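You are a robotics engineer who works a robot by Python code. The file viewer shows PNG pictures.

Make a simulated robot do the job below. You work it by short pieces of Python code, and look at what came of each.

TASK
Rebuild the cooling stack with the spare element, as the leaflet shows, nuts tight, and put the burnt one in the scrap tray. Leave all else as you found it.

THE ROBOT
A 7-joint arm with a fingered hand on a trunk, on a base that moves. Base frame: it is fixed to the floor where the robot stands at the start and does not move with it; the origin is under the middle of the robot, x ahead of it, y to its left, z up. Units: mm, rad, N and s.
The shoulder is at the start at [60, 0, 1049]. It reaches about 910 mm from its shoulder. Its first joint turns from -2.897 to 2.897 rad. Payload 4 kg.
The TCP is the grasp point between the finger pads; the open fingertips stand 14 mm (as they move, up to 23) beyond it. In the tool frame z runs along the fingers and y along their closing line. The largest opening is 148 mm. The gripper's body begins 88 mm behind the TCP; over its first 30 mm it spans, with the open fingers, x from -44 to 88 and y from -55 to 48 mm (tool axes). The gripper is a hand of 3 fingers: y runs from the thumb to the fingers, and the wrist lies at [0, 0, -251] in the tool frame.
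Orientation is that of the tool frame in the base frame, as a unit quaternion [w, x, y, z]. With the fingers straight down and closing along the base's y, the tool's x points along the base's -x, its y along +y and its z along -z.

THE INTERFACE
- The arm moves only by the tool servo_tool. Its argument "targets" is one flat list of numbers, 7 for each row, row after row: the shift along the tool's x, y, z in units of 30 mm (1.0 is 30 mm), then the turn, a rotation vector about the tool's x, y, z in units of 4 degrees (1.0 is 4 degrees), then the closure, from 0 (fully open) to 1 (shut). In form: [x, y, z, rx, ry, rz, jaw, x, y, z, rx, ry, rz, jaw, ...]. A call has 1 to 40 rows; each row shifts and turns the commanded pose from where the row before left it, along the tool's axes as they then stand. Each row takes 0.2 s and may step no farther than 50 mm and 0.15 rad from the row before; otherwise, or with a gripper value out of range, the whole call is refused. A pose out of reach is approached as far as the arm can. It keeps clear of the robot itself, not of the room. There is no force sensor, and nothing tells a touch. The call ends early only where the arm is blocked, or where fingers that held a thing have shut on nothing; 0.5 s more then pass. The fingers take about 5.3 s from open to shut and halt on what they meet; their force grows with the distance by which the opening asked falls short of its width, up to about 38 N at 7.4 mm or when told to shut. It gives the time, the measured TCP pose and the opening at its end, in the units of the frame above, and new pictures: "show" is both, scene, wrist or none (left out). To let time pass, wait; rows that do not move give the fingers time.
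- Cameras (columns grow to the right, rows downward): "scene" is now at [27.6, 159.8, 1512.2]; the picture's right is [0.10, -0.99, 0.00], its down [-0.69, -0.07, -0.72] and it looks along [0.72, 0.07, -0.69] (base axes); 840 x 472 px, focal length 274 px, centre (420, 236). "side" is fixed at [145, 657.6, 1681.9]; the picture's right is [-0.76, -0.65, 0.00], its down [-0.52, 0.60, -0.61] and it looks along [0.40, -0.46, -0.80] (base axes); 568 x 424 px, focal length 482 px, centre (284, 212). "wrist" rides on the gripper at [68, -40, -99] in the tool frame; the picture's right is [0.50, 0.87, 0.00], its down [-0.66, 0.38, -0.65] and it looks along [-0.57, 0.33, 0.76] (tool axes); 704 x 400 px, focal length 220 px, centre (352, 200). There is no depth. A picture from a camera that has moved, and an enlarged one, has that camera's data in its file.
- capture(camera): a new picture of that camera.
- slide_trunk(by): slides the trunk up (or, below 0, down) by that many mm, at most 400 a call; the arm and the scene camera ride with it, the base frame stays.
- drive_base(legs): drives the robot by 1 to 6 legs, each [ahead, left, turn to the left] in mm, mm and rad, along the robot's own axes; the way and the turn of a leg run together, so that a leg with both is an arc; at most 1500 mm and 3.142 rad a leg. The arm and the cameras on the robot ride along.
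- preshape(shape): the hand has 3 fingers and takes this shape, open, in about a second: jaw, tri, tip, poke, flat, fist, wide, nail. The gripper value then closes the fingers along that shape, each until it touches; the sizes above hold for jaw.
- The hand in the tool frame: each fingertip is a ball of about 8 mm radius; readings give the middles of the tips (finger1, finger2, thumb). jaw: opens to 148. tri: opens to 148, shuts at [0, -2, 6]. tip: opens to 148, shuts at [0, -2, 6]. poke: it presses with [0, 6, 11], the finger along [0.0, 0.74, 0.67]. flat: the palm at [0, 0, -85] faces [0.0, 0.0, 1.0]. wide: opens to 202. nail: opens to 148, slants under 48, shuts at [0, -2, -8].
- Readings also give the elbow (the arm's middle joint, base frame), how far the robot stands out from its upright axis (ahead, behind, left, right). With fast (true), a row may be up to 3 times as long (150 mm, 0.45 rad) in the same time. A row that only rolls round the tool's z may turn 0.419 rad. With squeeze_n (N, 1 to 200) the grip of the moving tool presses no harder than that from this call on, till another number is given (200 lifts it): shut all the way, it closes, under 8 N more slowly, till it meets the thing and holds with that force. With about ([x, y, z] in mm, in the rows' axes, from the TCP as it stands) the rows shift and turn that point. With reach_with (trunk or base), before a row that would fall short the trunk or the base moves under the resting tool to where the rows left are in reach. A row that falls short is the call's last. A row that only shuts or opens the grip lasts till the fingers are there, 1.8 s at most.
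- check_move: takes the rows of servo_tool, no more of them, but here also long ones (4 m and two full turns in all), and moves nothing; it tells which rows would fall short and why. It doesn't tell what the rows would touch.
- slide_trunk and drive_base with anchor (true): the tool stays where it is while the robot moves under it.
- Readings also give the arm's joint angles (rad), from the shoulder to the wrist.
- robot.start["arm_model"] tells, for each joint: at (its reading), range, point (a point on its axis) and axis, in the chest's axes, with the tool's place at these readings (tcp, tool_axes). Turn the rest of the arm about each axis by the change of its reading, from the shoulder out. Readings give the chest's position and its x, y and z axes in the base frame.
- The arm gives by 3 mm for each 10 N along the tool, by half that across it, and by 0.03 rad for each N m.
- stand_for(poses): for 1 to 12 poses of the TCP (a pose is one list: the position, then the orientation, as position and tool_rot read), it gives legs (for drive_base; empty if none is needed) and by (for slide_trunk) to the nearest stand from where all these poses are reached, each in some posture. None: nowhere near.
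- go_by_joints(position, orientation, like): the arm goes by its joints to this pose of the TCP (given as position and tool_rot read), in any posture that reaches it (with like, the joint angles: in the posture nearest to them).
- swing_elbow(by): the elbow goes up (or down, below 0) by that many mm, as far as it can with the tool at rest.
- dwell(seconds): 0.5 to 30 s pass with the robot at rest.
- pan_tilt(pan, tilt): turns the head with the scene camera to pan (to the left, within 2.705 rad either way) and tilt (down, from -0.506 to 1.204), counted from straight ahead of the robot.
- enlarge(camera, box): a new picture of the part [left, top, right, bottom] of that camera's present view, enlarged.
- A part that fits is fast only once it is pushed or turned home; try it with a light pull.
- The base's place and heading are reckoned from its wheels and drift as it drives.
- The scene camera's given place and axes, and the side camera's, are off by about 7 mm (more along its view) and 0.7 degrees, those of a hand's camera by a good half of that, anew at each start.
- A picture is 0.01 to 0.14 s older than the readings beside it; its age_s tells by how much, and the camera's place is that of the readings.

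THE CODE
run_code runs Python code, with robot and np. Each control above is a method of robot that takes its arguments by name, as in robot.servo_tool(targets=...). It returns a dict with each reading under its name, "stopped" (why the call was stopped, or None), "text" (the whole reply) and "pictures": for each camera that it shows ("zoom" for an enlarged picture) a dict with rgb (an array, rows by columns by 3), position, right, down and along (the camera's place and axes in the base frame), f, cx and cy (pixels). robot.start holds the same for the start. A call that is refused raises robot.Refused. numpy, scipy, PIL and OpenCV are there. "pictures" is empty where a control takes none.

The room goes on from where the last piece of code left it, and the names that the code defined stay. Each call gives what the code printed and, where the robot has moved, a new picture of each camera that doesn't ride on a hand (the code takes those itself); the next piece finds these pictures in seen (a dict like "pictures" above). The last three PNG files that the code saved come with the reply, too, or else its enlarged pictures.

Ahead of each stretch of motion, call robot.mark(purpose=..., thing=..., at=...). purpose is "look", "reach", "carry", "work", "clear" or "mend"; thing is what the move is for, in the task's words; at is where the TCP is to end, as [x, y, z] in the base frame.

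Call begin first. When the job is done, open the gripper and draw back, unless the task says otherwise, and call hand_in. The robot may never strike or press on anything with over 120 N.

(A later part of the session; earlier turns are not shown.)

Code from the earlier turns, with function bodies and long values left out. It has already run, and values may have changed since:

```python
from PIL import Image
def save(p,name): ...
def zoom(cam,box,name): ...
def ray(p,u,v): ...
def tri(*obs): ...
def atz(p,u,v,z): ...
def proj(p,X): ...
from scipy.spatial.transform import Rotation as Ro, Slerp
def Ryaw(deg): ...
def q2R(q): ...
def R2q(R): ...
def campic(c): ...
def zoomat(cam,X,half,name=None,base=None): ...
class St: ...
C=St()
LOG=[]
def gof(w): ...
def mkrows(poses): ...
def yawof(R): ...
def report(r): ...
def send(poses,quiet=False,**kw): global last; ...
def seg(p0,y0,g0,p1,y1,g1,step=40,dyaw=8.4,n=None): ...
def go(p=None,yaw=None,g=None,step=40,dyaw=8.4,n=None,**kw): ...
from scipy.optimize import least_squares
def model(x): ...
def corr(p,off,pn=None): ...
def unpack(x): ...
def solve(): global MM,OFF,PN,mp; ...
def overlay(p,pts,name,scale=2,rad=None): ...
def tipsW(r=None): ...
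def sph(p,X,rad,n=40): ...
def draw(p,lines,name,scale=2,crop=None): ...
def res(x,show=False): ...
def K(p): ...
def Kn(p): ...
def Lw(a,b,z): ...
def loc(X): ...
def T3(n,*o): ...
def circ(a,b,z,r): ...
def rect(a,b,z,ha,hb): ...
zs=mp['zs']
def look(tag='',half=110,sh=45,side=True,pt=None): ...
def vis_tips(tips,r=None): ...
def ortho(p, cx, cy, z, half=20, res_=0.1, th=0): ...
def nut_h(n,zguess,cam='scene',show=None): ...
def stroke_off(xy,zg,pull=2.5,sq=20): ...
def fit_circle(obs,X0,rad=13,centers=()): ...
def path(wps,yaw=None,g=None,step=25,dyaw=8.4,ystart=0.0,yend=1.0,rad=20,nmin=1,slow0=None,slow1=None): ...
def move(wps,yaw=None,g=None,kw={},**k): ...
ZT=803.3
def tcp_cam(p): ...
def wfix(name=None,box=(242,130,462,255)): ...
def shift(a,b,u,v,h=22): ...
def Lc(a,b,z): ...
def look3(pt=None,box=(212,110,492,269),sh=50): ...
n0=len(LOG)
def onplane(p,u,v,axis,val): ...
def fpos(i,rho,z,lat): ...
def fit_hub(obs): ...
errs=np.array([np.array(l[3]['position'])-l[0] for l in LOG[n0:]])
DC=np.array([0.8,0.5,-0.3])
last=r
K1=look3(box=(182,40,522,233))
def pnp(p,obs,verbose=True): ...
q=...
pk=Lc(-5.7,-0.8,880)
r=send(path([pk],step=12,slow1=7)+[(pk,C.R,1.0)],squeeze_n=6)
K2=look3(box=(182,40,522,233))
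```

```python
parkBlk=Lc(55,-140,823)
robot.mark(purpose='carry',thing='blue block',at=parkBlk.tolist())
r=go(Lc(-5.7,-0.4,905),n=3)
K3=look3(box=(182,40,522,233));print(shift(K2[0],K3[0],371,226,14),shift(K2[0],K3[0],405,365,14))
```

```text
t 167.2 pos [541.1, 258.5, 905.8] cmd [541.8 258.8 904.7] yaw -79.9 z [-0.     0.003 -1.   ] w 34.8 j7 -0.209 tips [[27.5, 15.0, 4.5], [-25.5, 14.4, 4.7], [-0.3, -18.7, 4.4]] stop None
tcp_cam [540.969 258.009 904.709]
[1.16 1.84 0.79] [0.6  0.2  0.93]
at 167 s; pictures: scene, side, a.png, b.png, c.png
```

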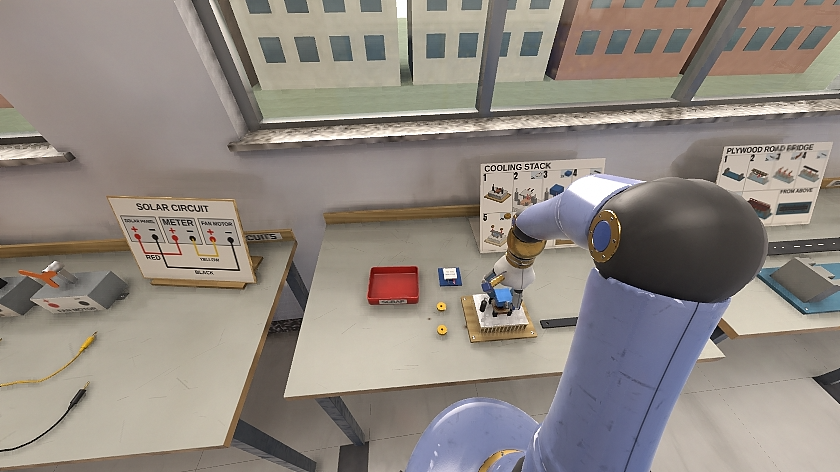

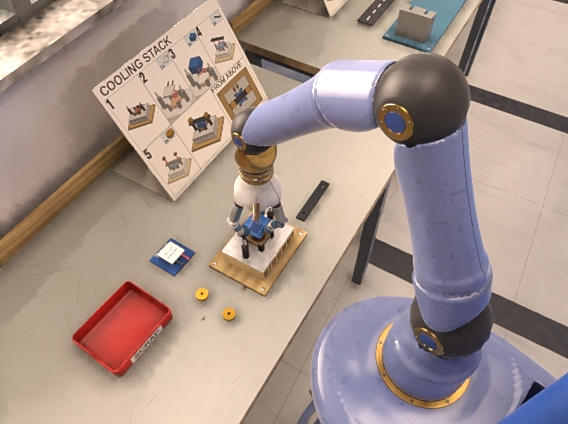

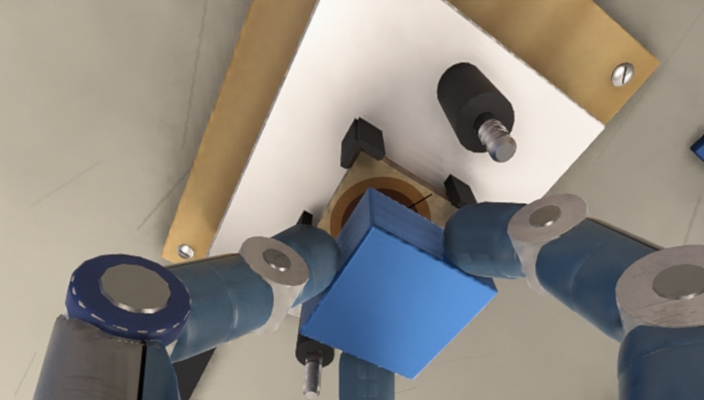

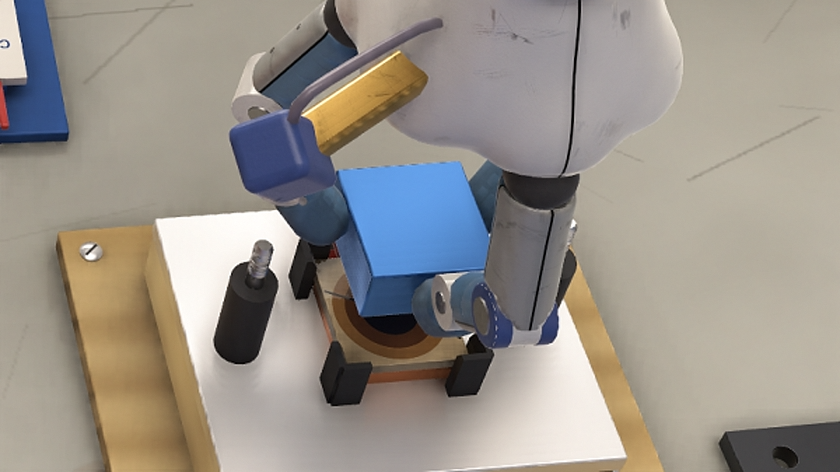

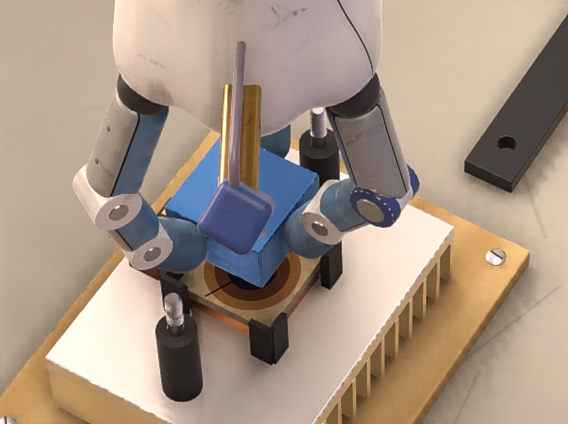

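```python
parkBlk=Lc(55,-142,822.6)
r=move([Lc(-5.7,-0.4,945),Lc(55,-142,945),parkBlk],step=32,slow1=5,rad=14)
K4=look3(box=(182,40,522,233));print(shift(K3[0],K4[0],371,226,14),shift(K3[0],K4[0],405,365,14))
```

```text
t 170.1 pos [625.7, 129.6, 821.1] cmd [626.3 129.9 822.3] yaw -79.9 z [-0.002  0.001 -1.   ] w 34.8 j7 -0.483 tips [[26.8, 13.8, 4.7], [-24.9, 12.9, 4.7], [-0.3, -18.7, 4.4]] stop None
tcp_cam [625.721 130.107 822.464]
[ 0.96 -0.19  0.83] [-2.27 16.67  0.66]
at 170 s; pictures: scene, side, a.png, b.png, c.png
```

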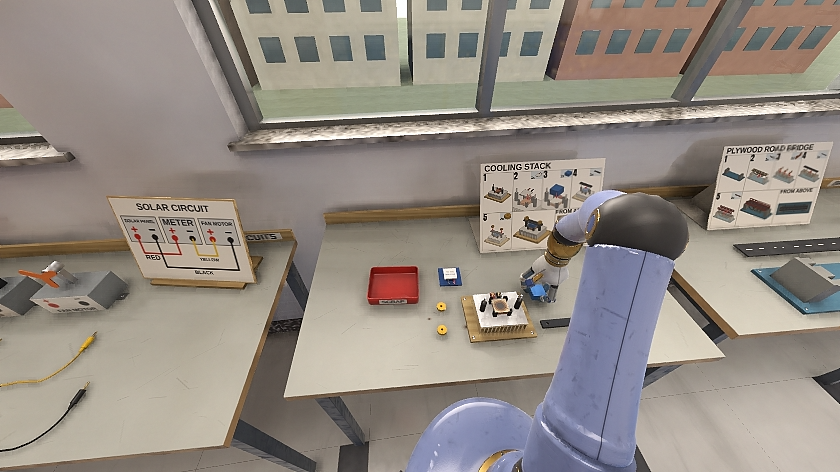

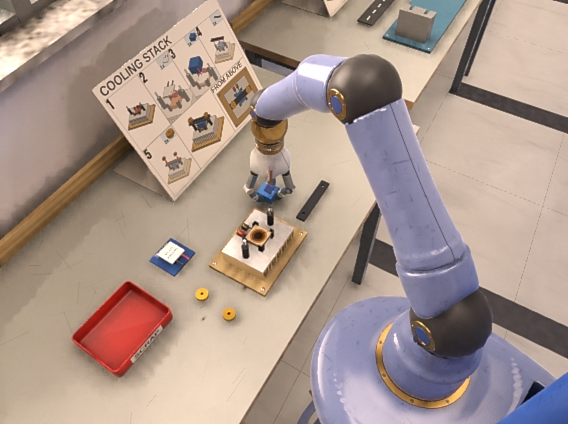

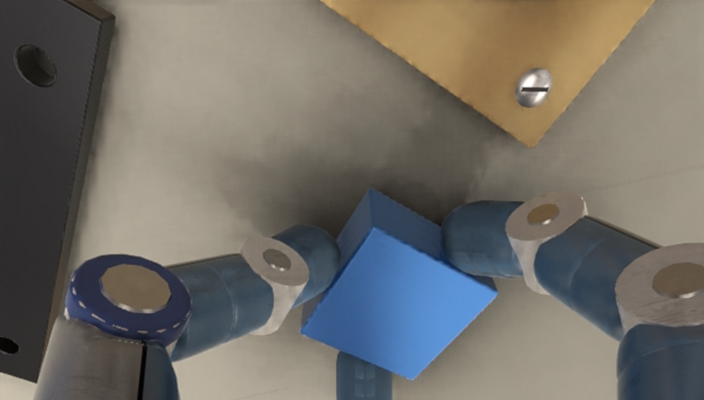

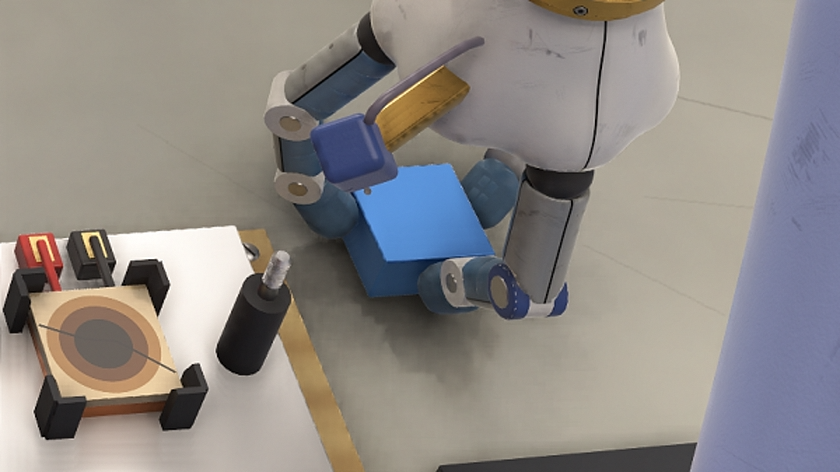

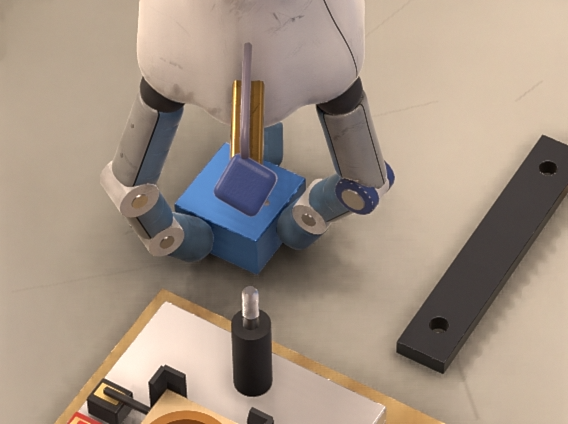

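```python
robot.mark(purpose='clear',thing='blue block',at=parkBlk.tolist())
p=parkBlk-[0,0,0.6]
r=send([(p,C.R,1.0),(p,C.R,0.62)]); blkCmd=C.p.copy()
K5=wfix(None,(182,40,522,233));print(shift(K4[0],K5,373,226,14),shift(K4[0],K5,534,88,20))
Sr=zoomat('scene',Lw(5,0,865),35,None); Dr=zoomat('side',Lw(5,0,865),47,None)
pel=Lc(-9.3,0,861.5)
robot.mark(purpose='reach',thing='burnt element',at=pel.tolist())
r=move([Lc(55,-142,940),Lc(-9.0,-0.3,940),Lc(-9.0,-0.3,897)],step=35,slow0=12,slow1=10,rad=18)
E1=look3(box=(182,40,522,233))
o=[ortho(K(x),mp['cx'],mp['cy'],860.3,half=50,res_=0.15,th=mp['th']) for x in (Sr,Dr,E1[0])]
Image.fromarray(np.hstack(o)).save('c.png');print(loc(last['position']),loc(tcp_cam(E1[0])[0]))
```

```text
t 171.7 pos [625.8, 129.7, 821.0] cmd [626.3 129.9 821.7] yaw -79.9 z [-0.     0.003 -1.   ] w 57.2 j7 -0.483 tips [[31.7, 18.7, 6.0], [-32.1, 18.4, 6.4], [0.6, -36.1, 6.0]] stop None
[ 0.07 -2.45  0.92] [-0.51 -0.03  0.97]
t 174.5 pos [537.1, 258.5, 897.3] cmd [538.6 258.3 896.7] yaw -79.9 z [-0.     0.003 -1.   ] w 57.0 j7 -0.209 tips [[31.8, 17.9, 6.5], [-30.7, 18.6, 5.9], [0.6, -36.1, 6.0]] stop None
tcp_cam [535.853 258.125 896.888]
[ -9.534   0.502 897.3  ] [-10.827   0.35  896.888]
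at 174 s; pictures: scene, side, a.png, b.png, c.png
```

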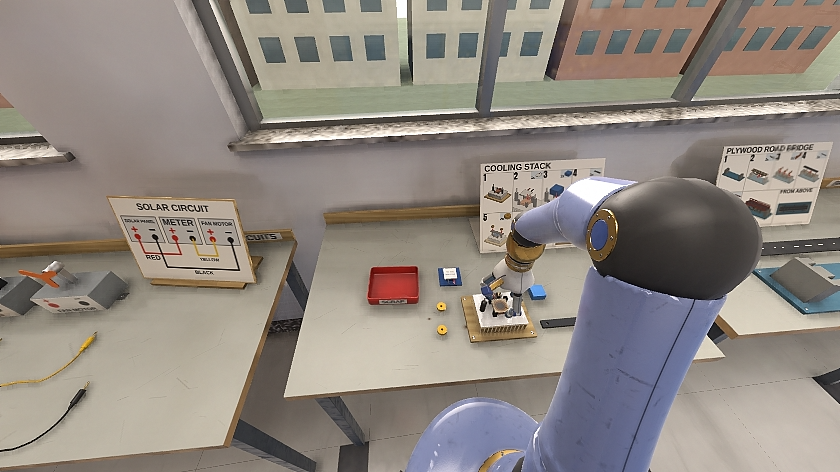

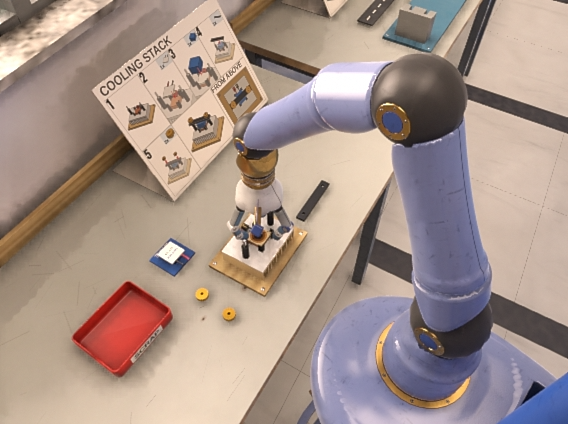

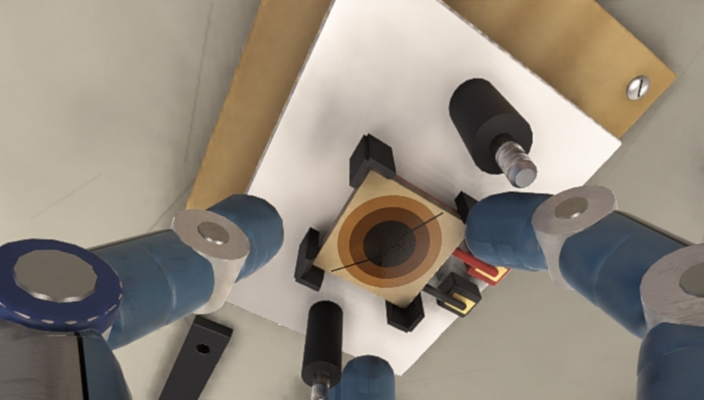

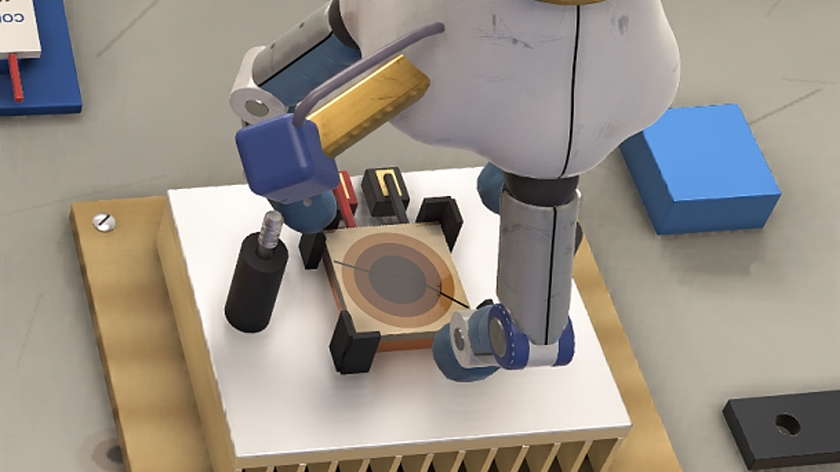

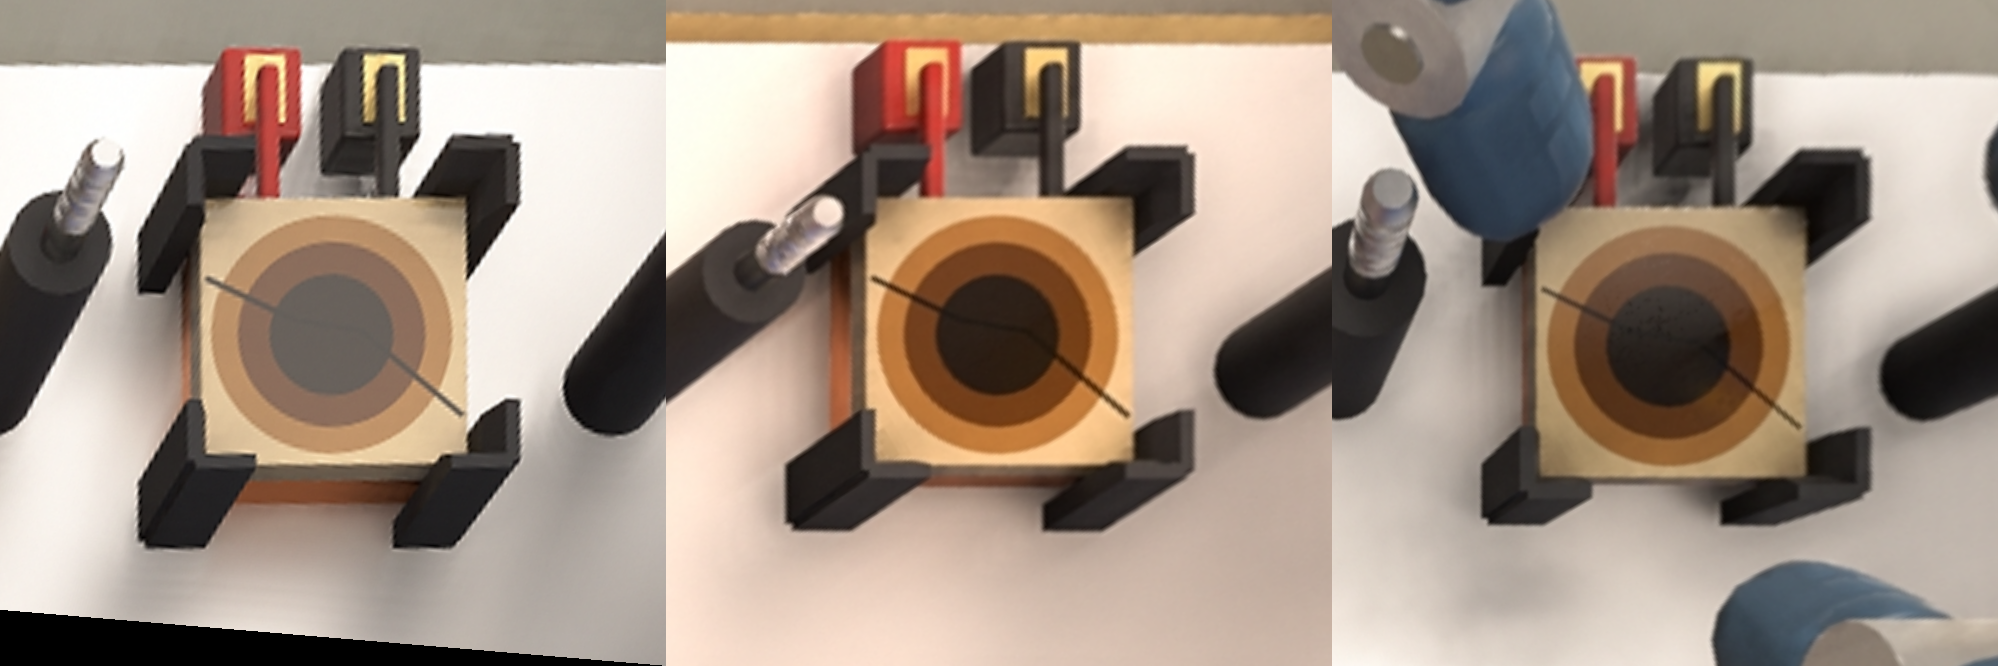

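```python
r=go(Lc(-9.0,-0.6,868),n=5)
E2=look3(box=(182,40,522,233));print(loc(last['position']),loc(tcp_cam(E2[0])[0]))
for n,(u,v) in dict(th=(211,233),f1=(570,208),f2=(368,368)).items(): print(n,shift(E1[0],E2[0],u,v,14))
```

```text
t 176.0 pos [538.5, 257.6, 867.4] cmd [538.6 258.  867.7] yaw -79.9 z [-0.002  0.001 -1.   ] w 57.0 j7 -0.208 tips [[31.8, 17.9, 6.5], [-30.7, 18.6, 5.9], [0.6, -36.1, 6.0]] stop None
tcp_cam [536.655 256.776 868.458]
[ -8.312  -0.628 867.4  ] [-10.272  -1.118 868.458]
th [-0.03 -0.02  0.99]
f1 [-10.4   -7.08   0.41]
f2 [ 0.23 -0.21  0.98]
at 176 s; pictures: scene, side, a.png, b.png, c.png
```

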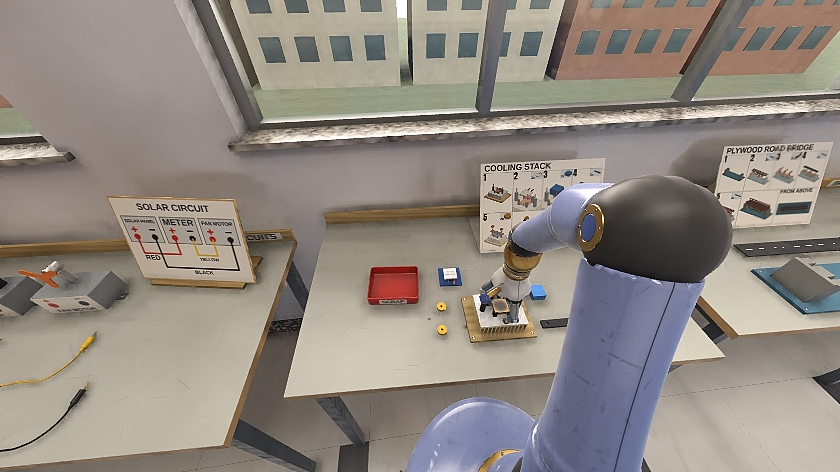

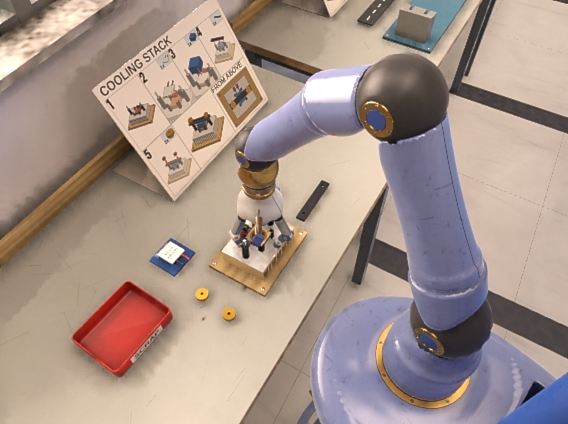

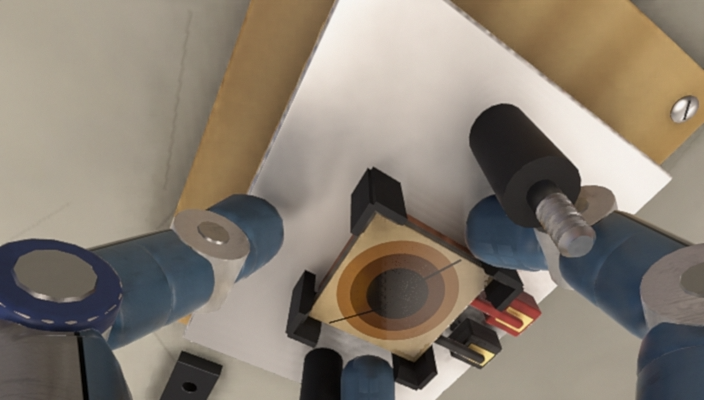

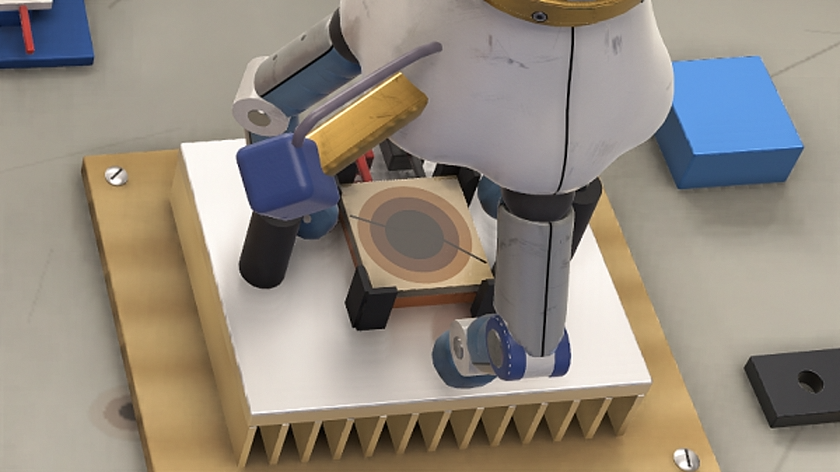

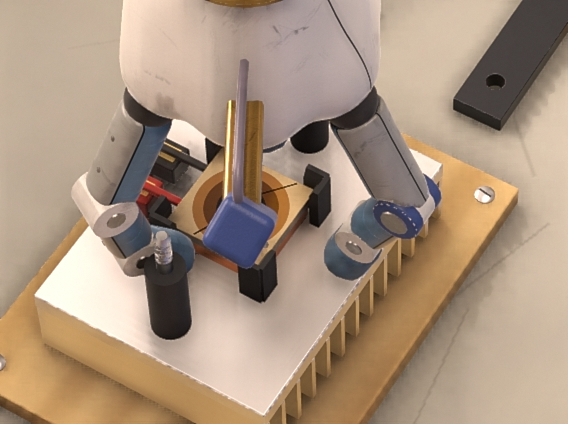

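```python
pel=Lc(-9.0,-0.3,861.2)
r=send(seg(C.p,C.yaw,C.g,pel,C.yaw,C.g,n=2)+[(pel,C.R,1.0),(pel,C.R,1.0)],squeeze_n=6)
E3=look3(box=(182,40,522,233));print(loc(last['position']),loc(tcp_cam(E3[0])[0]))
```

```text
t 179.0 pos [536.6, 258.3, 861.1] cmd [538.6 258.3 860.9] yaw -79.9 z [-0.002  0.001 -1.   ] w 32.9 j7 -0.208 tips [[26.0, 15.1, 4.7], [-25.9, 13.9, 4.7], [0.0, -16.3, 4.8]] stop None
tcp_cam [537.236 256.704 860.943]
[-10.061   0.392 861.1  ] [ -9.713  -1.29  860.943]
at 179 s; pictures: scene, side, a.png, b.png, c.png
```

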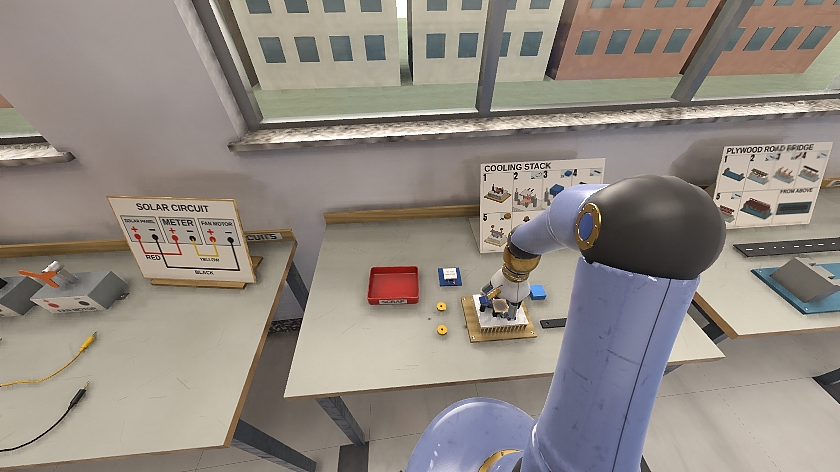

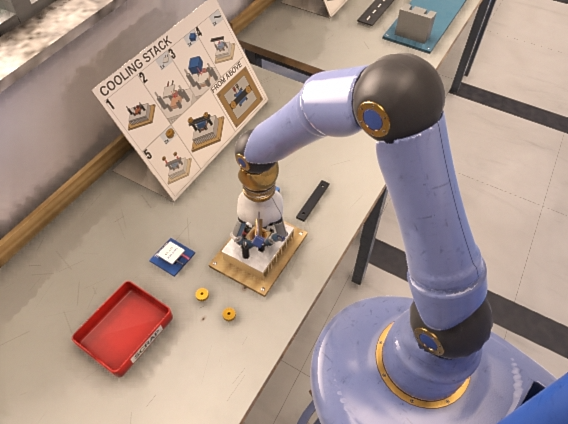

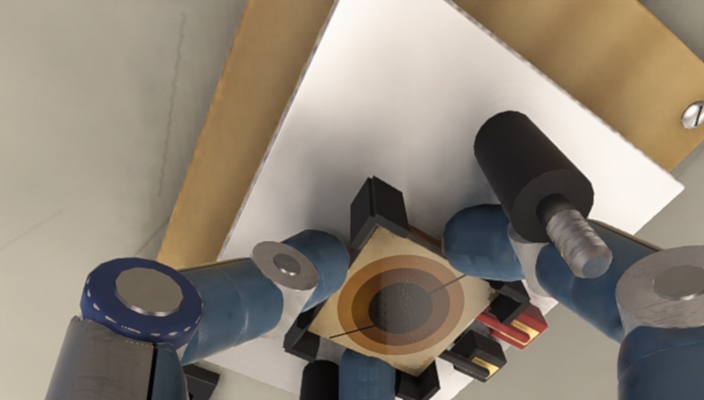

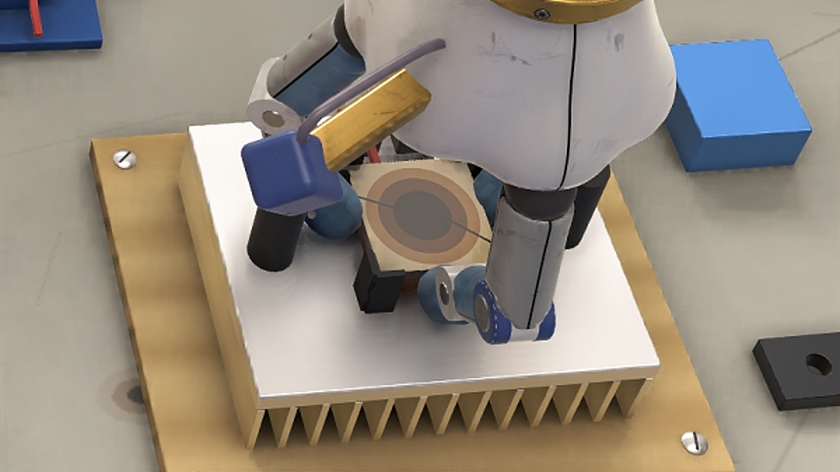

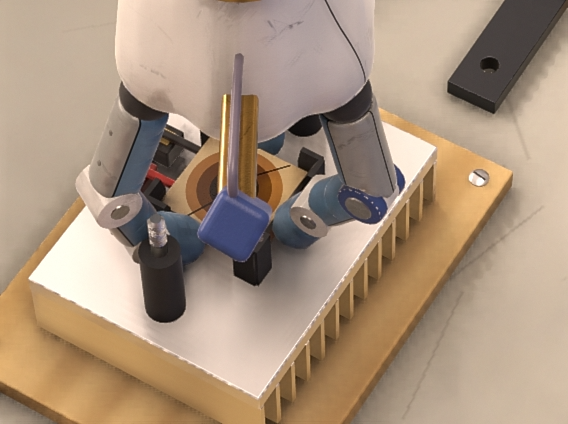

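```python
robot.mark(purpose='carry',thing='burnt element',at=[600,565,820])
r=go(Lc(-9.0,-0.3,880),n=4)
E4=look3(box=(182,40,522,233))
for n,(u,v) in dict(c=(400,308),l=(345,332),r=(450,282)).items(): print(n,shift(E3[0],E4[0],u,v,14 if n!='c' else 36))
St2=zoomat('scene',[612,565,820],55,'b.png'); Dt2=zoomat('side',[612,565,820],75,'c.png')
```

```text
t 180.2 pos [537.8, 257.6, 879.5] cmd [538.6 258.3 879.7] yaw -79.9 z [-0.     0.003 -1.   ] w 32.7 j7 -0.209 tips [[26.0, 15.1, 4.7], [-25.9, 13.9, 4.7], [0.0, -16.3, 4.8]] stop None
tcp_cam [536.573 256.139 880.144]
c [1.56 0.86 0.99]
l [1.58 0.79 0.93]
r [1.6  0.97 0.98]
at 180 s; pictures: scene, side, a.png, b.png, c.png
```

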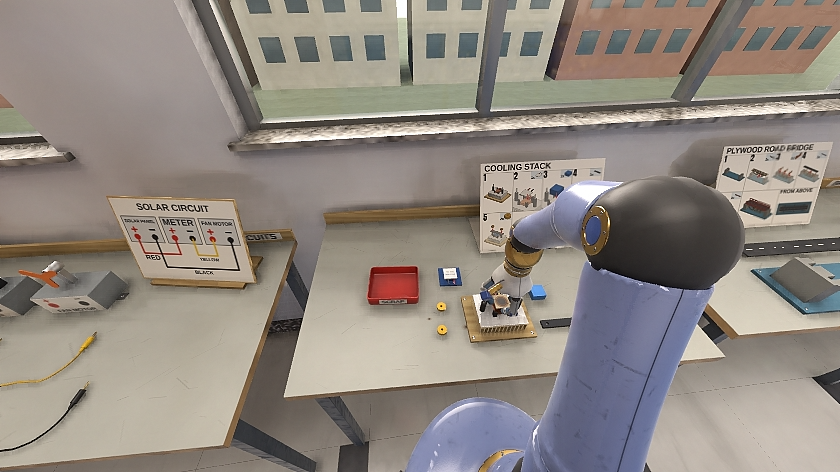

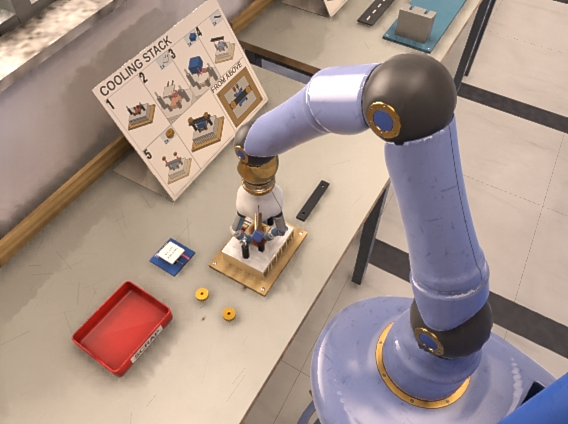

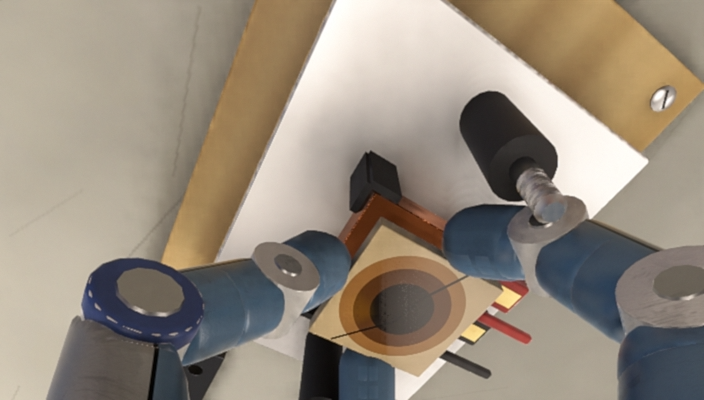

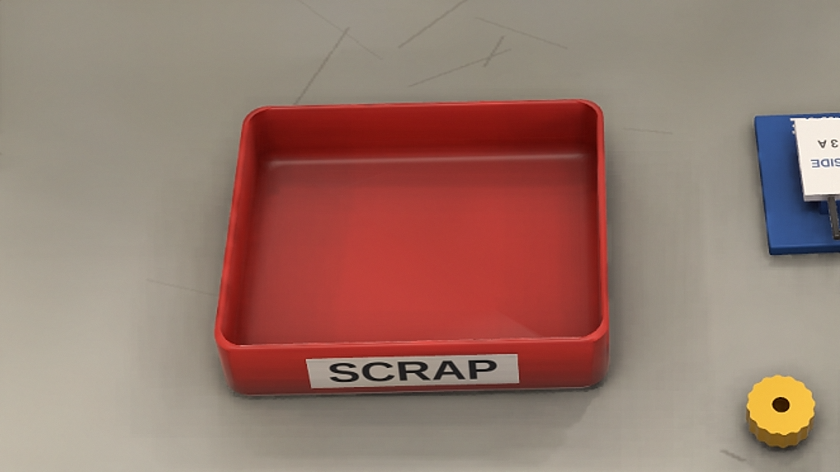

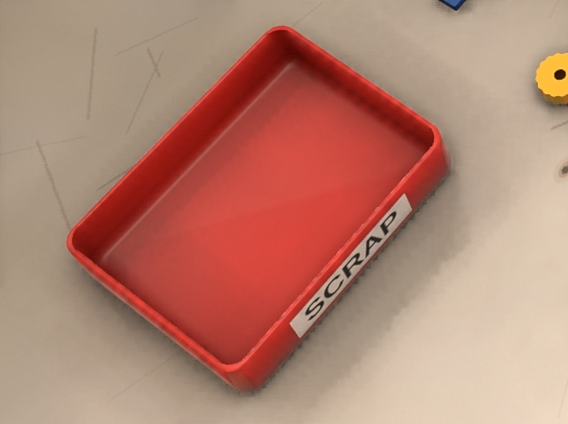

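```python
ks,kd=K(St2),K(Dt2)
print('label',tri((ks,305,359),(kd,290,322)),tri((ks,518,354),(kd,406,194)),tri((ks,311,388),(kd,299,338)))
b=[atz(ks,u,v,ZT) for u,v in[(260,395),(570,389)]];print('foot',b)
for zz in (830,833,836,839):
    print(zz,[np.round(atz(ks,u,v,zz)[:2],1) for u,v in[(260,348),(570,340),(260,344),(570,336),(280,109),(570,102),(236,220),(601,220)]],[np.round(atz(kd,u,v,zz)[:2],1) for u,v in[(150,312),(360,82)]])
```

```text
label (array([554.907, 597.858, 828.385]), [0.7, 0.7]) (array([563.532, 517.844, 828.471]), [0.1, 0.1]) (array([556.312, 598.364, 805.775]), [0.5, 0.5])
foot [array([552.447, 618.173, 803.3  ]), array([566.025, 498.687, 803.3  ])]
830 [array([556.4, 615.7]), array([570.6, 498.7]), array([558.1, 616.1]), array([572.4, 498.9]), array([672.8, 632.8]), array([687.7, 511.6]), array([614.5, 638.3]), array([627.8, 492.5])] [array([610. , 638.4]), array([628.8, 492.5])]
833 [array([554.4, 614.9]), array([568.6, 498.4]), array([556.2, 615.3]), array([570.4, 498.6]), array([670.4, 632. ]), array([685.2, 511.2]), array([612.3, 637.4]), array([625.5, 492.2])] [array([608.4, 638.4]), array([627.1, 493.1])]
836 [array([552.5, 614.1]), array([566.6, 498.1]), array([554.3, 614.5]), array([568.4, 498.3]), array([668. , 631.1]), array([682.7, 510.9]), array([610.2, 636.5]), array([623.3, 492. ])] [array([606.7, 638.5]), array([625.3, 493.7])]
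839 [array([550.6, 613.3]), array([564.7, 497.8]), array([552.3, 613.7]), array([566.4, 498. ]), array([665.6, 630.2]), array([680.2, 510.6]), array([608. , 635.6]), array([621.1, 491.7])] [array([605.1, 638.6]), array([623.6, 494.3])]
at 180 s; pictures: none, as the robot has not moved
```

```python
pt=np.array([635,557,818.0])
robot.mark(purpose='carry',thing='burnt element',at=pt.tolist())
ps=path([Lc(-9.0,-0.3,945),[635,557,925],pt],yaw=37,step=32,slow0=10,slow1=6,rad=16,ystart=0.2,yend=0.85)
print(robot.check_move(targets=mkrows(ps))['text'],len(ps),[ (round(p[2]),round(yawof(R))) for p,R,g in ps])
```

```text
every row is in reach
fingertips at the last pose, as now bent (base frame): [[603.0, 553.0, 813.0], [645.0, 583.0, 813.0], [643.0, 544.0, 813.0]] 22 [(888, -80), (898, -80), (914, -80), (938, -80), (943, -75), (941, -67), (939, -59), (938, -51), (936, -42), (934, -34), (933, -26), (931, -18), (929, -10), (927, -1), (925, 7), (901, 15), (873, 23), (850, 31), (837, 37), (829, 37), (823, 37), (818, 37)]
at 180 s; pictures: scene, side
```

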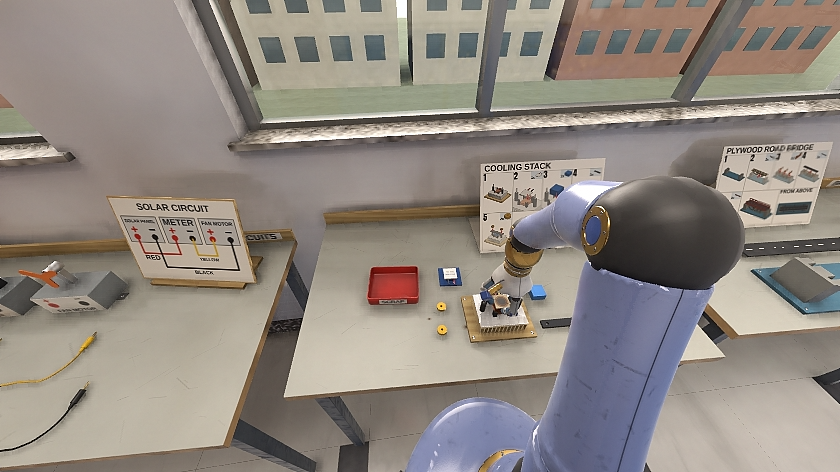

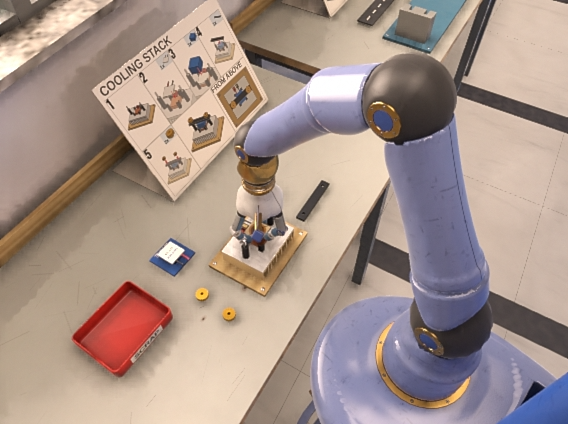

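```python
r=send(ps);C.yaw=37
E5=look3(box=(182,40,522,233),sh=60)
```

```text
t 185.1 pos [634.1, 558.2, 818.0] cmd [635. 557. 818.] yaw 37.0 z [ 0.001 -0.002 -1.   ] w 31.8 j7 -1.407 tips [[26.1, 13.2, 5.2], [-24.8, 13.5, 4.1], [0.2, -12.7, 4.1]] stop None
tcp_cam [633.338 556.105 818.289]
at 185 s; pictures: scene, side, a.png, b.png, c.png
```

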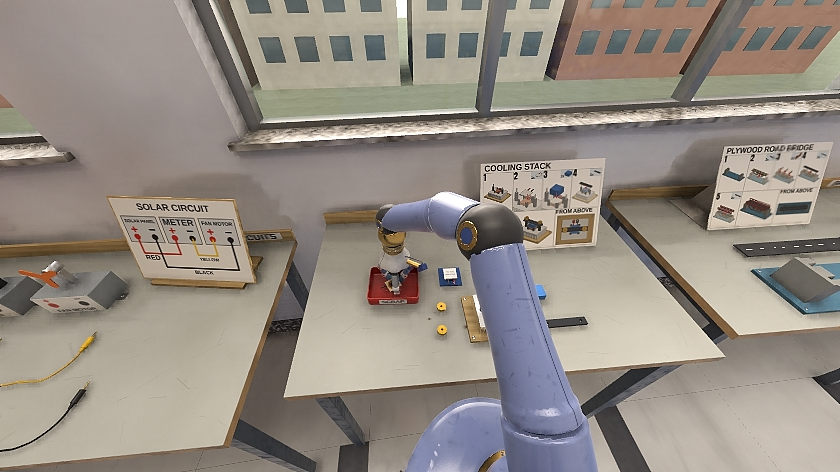

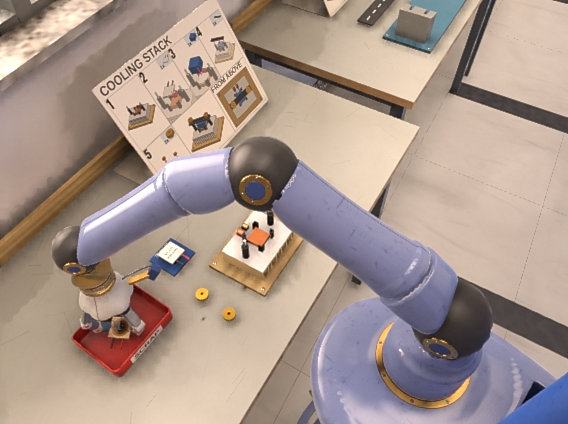

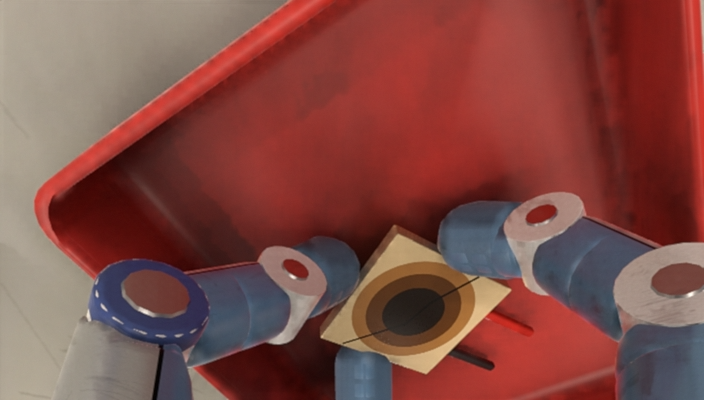

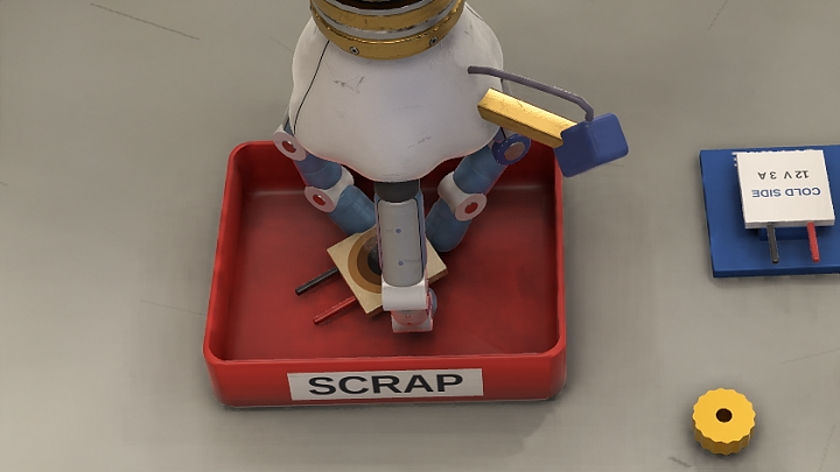

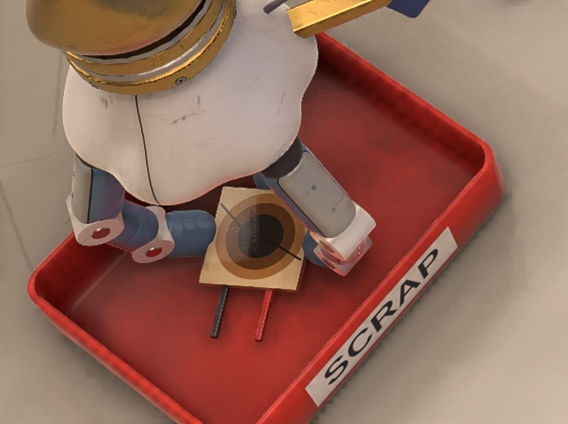

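```python
def toolcam(p):
    """the wrist picture with its camera in the tool frame"""
    t,R=tcp_cam(p); q=K(p); o=dict(q)
    o.update(position=R.T@(q['position']-t),right=R.T@q['right'],down=R.T@q['down'],along=R.T@q['along']);return o
def sq_pose(p,uv,half=20,z0=1,y0=9):
    # corners: (+x,-y),(+x,+y),(-x,+y),(-x,-y) in the tool frame
    q=toolcam(p); Mx=np.array([[1,-1,0],[1,1,0],[-1,1,0],[-1,-1,0]])*half
    ok=[i for i in range(4) if uv[i] is not None]
    f=lambda x:(proj(q,Mx[ok]@Ro.from_rotvec(x[3:]).as_matrix().T+x[:3])-np.array([uv[i] for i in ok])).ravel()
    s=least_squares(f,[0,y0,z0,0,0,0]);print('centre',np.round(s.x[:3],2),'rot deg',np.round(np.degrees(s.x[3:]),1),'res',np.round(s.fun,1));return s.x
sq_pose(E4[0],[(381.5,224.5),(503,290),(421,377),(310.5,333)])
sq_pose(E5[0],[(397.5,232),(511.5,292),(427,374),(321,338)])
print(toolcam(E4[0])['position'])
robot.mark(purpose='clear',thing='burnt element',at=pt.tolist())
r=send([(pt-[0,0,0.8],C.R,1.0),(pt-[0,0,0.8],C.R,0.62)])
E6=look3(box=(182,40,522,233),sh=60)
Ss=zoomat('scene',[676,394,820],35,None);Dsp=zoomat('side',[676,394,820],47,None)
o=[ortho(K(x),mp['ex'],mp['ey'],mp['ez'],half=50,res_=0.15,th=mp['eth']) for x in (Ss,Dsp)]
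Image.fromarray(np.hstack(o)).save('c.png')
```

```text
centre [-0.63 11.1   0.31] rot deg [ 0.4 -1.3 -0.6] res [-0.1  0.7  0.3 -0.7 -0.4  0.6  0.1 -0.5]
centre [-0.12 14.51  0.61] rot deg [ 5.9 -0.4  0.8] res [ 0.1  1.   0.3 -1.2 -0.3  1.1 -0.1 -1. ]
[  62.606  -42.328 -102.749]
t 187.4 pos [634.1, 557.5, 818.3] cmd [635.  557.  817.2] yaw 37.0 z [-0.002 -0.001 -1.   ] w 53.3 j7 -1.407 tips [[29.9, 18.3, 5.6], [-29.6, 16.6, 4.7], [-0.5, -30.9, 4.6]] stop None
tcp_cam [632.818 557.385 818.004]
at 187 s; pictures: scene, side, a.png, b.png, c.png
```

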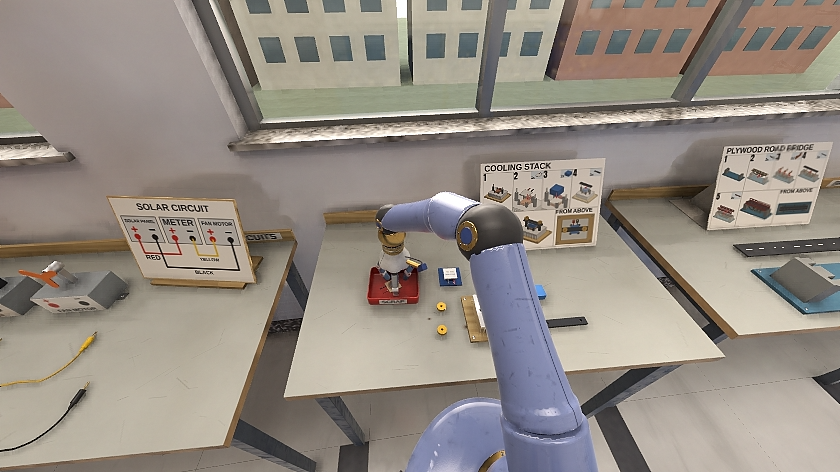

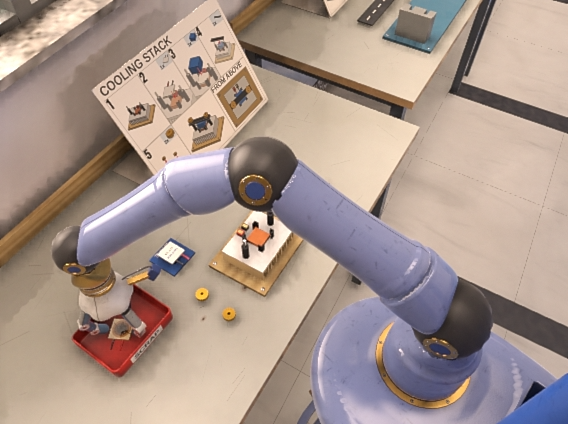

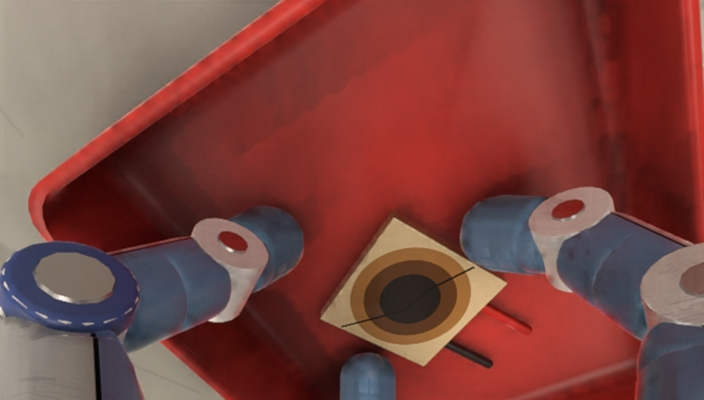

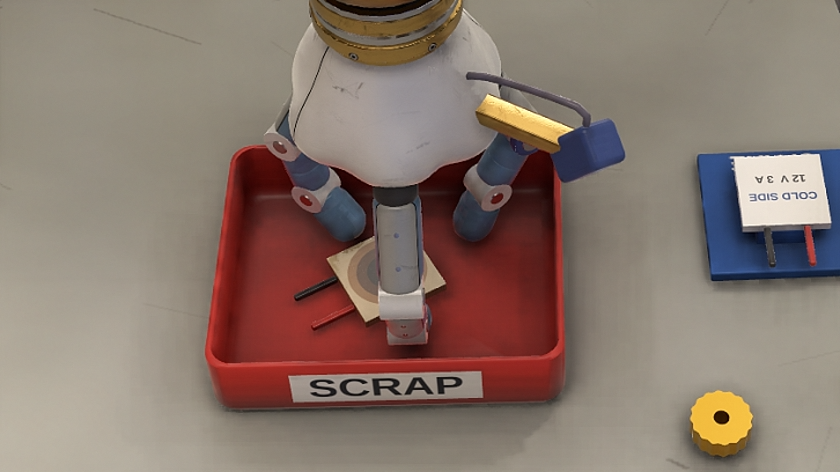

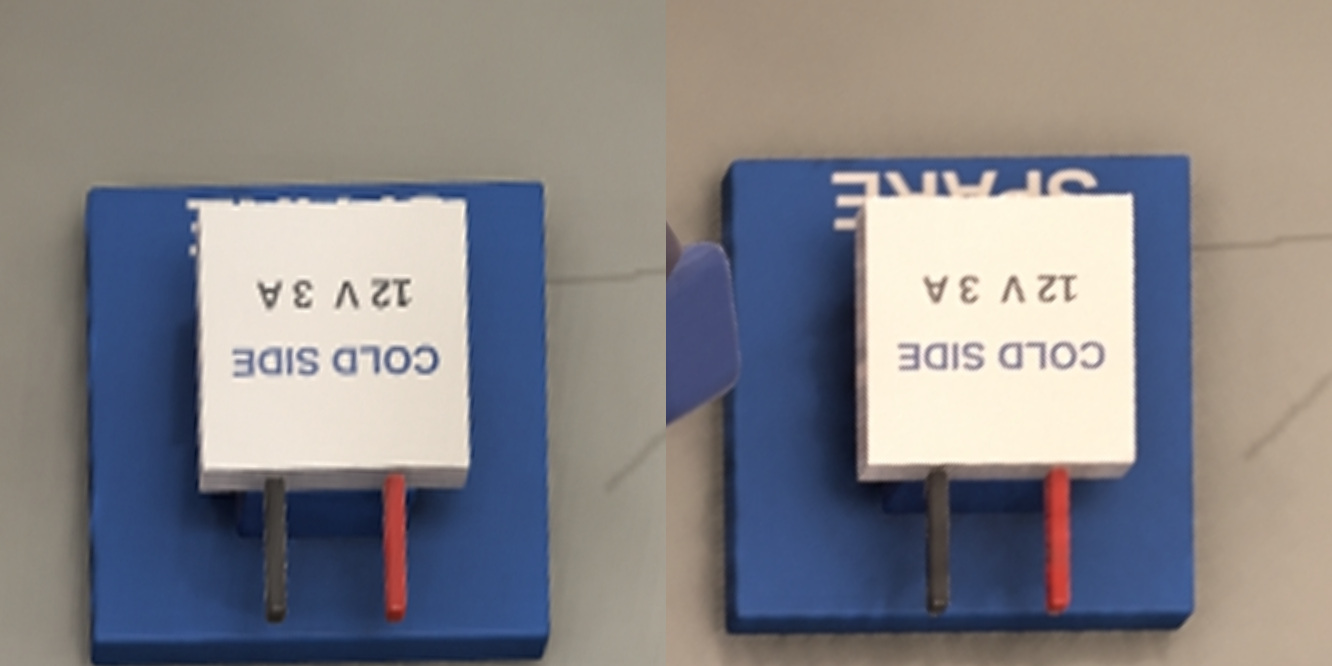

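```python
ec=np.array([mp['ex']+0.4,mp['ey']-0.3]); eth=mp['eth']+np.radians(0.7); eu=np.array([np.cos(eth),np.sin(eth)])
psp=np.r_[ec+8.0*eu,823.7]+DC; ysp=np.degrees(eth)+90
robot.mark(purpose='reach',thing='spare element',at=psp.tolist())
ps=path([[635,557,885],[psp[0],psp[1],885],[psp[0],psp[1],848]],yaw=ysp,g=0.61,step=28,slow0=14,slow1=12,rad=18,ystart=0.15,yend=0.9)
print(robot.check_move(targets=mkrows(ps+[(psp,Ryaw(ysp),.6)]))['text'])
r=send(ps);C.yaw=ysp
P1=look3(box=(182,40,522,233))
Sg=zoomat('scene',Lw(5,0,865),35,None); Dg=zoomat('side',Lw(5,0,865),47,None)
```

```text
every row is in reach
fingertips at the last pose, as now bent (base frame): [[670.0, 363.0, 819.0], [663.0, 423.0, 819.0], [715.0, 400.0, 819.0]]
t 190.1 pos [684.1, 394.5, 847.3] cmd [685.3 395.6 848. ] yaw 97.9 z [-0.003 -0.003 -1.   ] w 56.7 j7 -2.662 tips [[32.3, 18.3, 5.6], [-31.9, 17.8, 6.4], [-0.2, -37.6, 6.2]] stop None
tcp_cam [684.001 395.522 847.747]
at 190 s; pictures: scene, side, a.png, b.png, c.png
```

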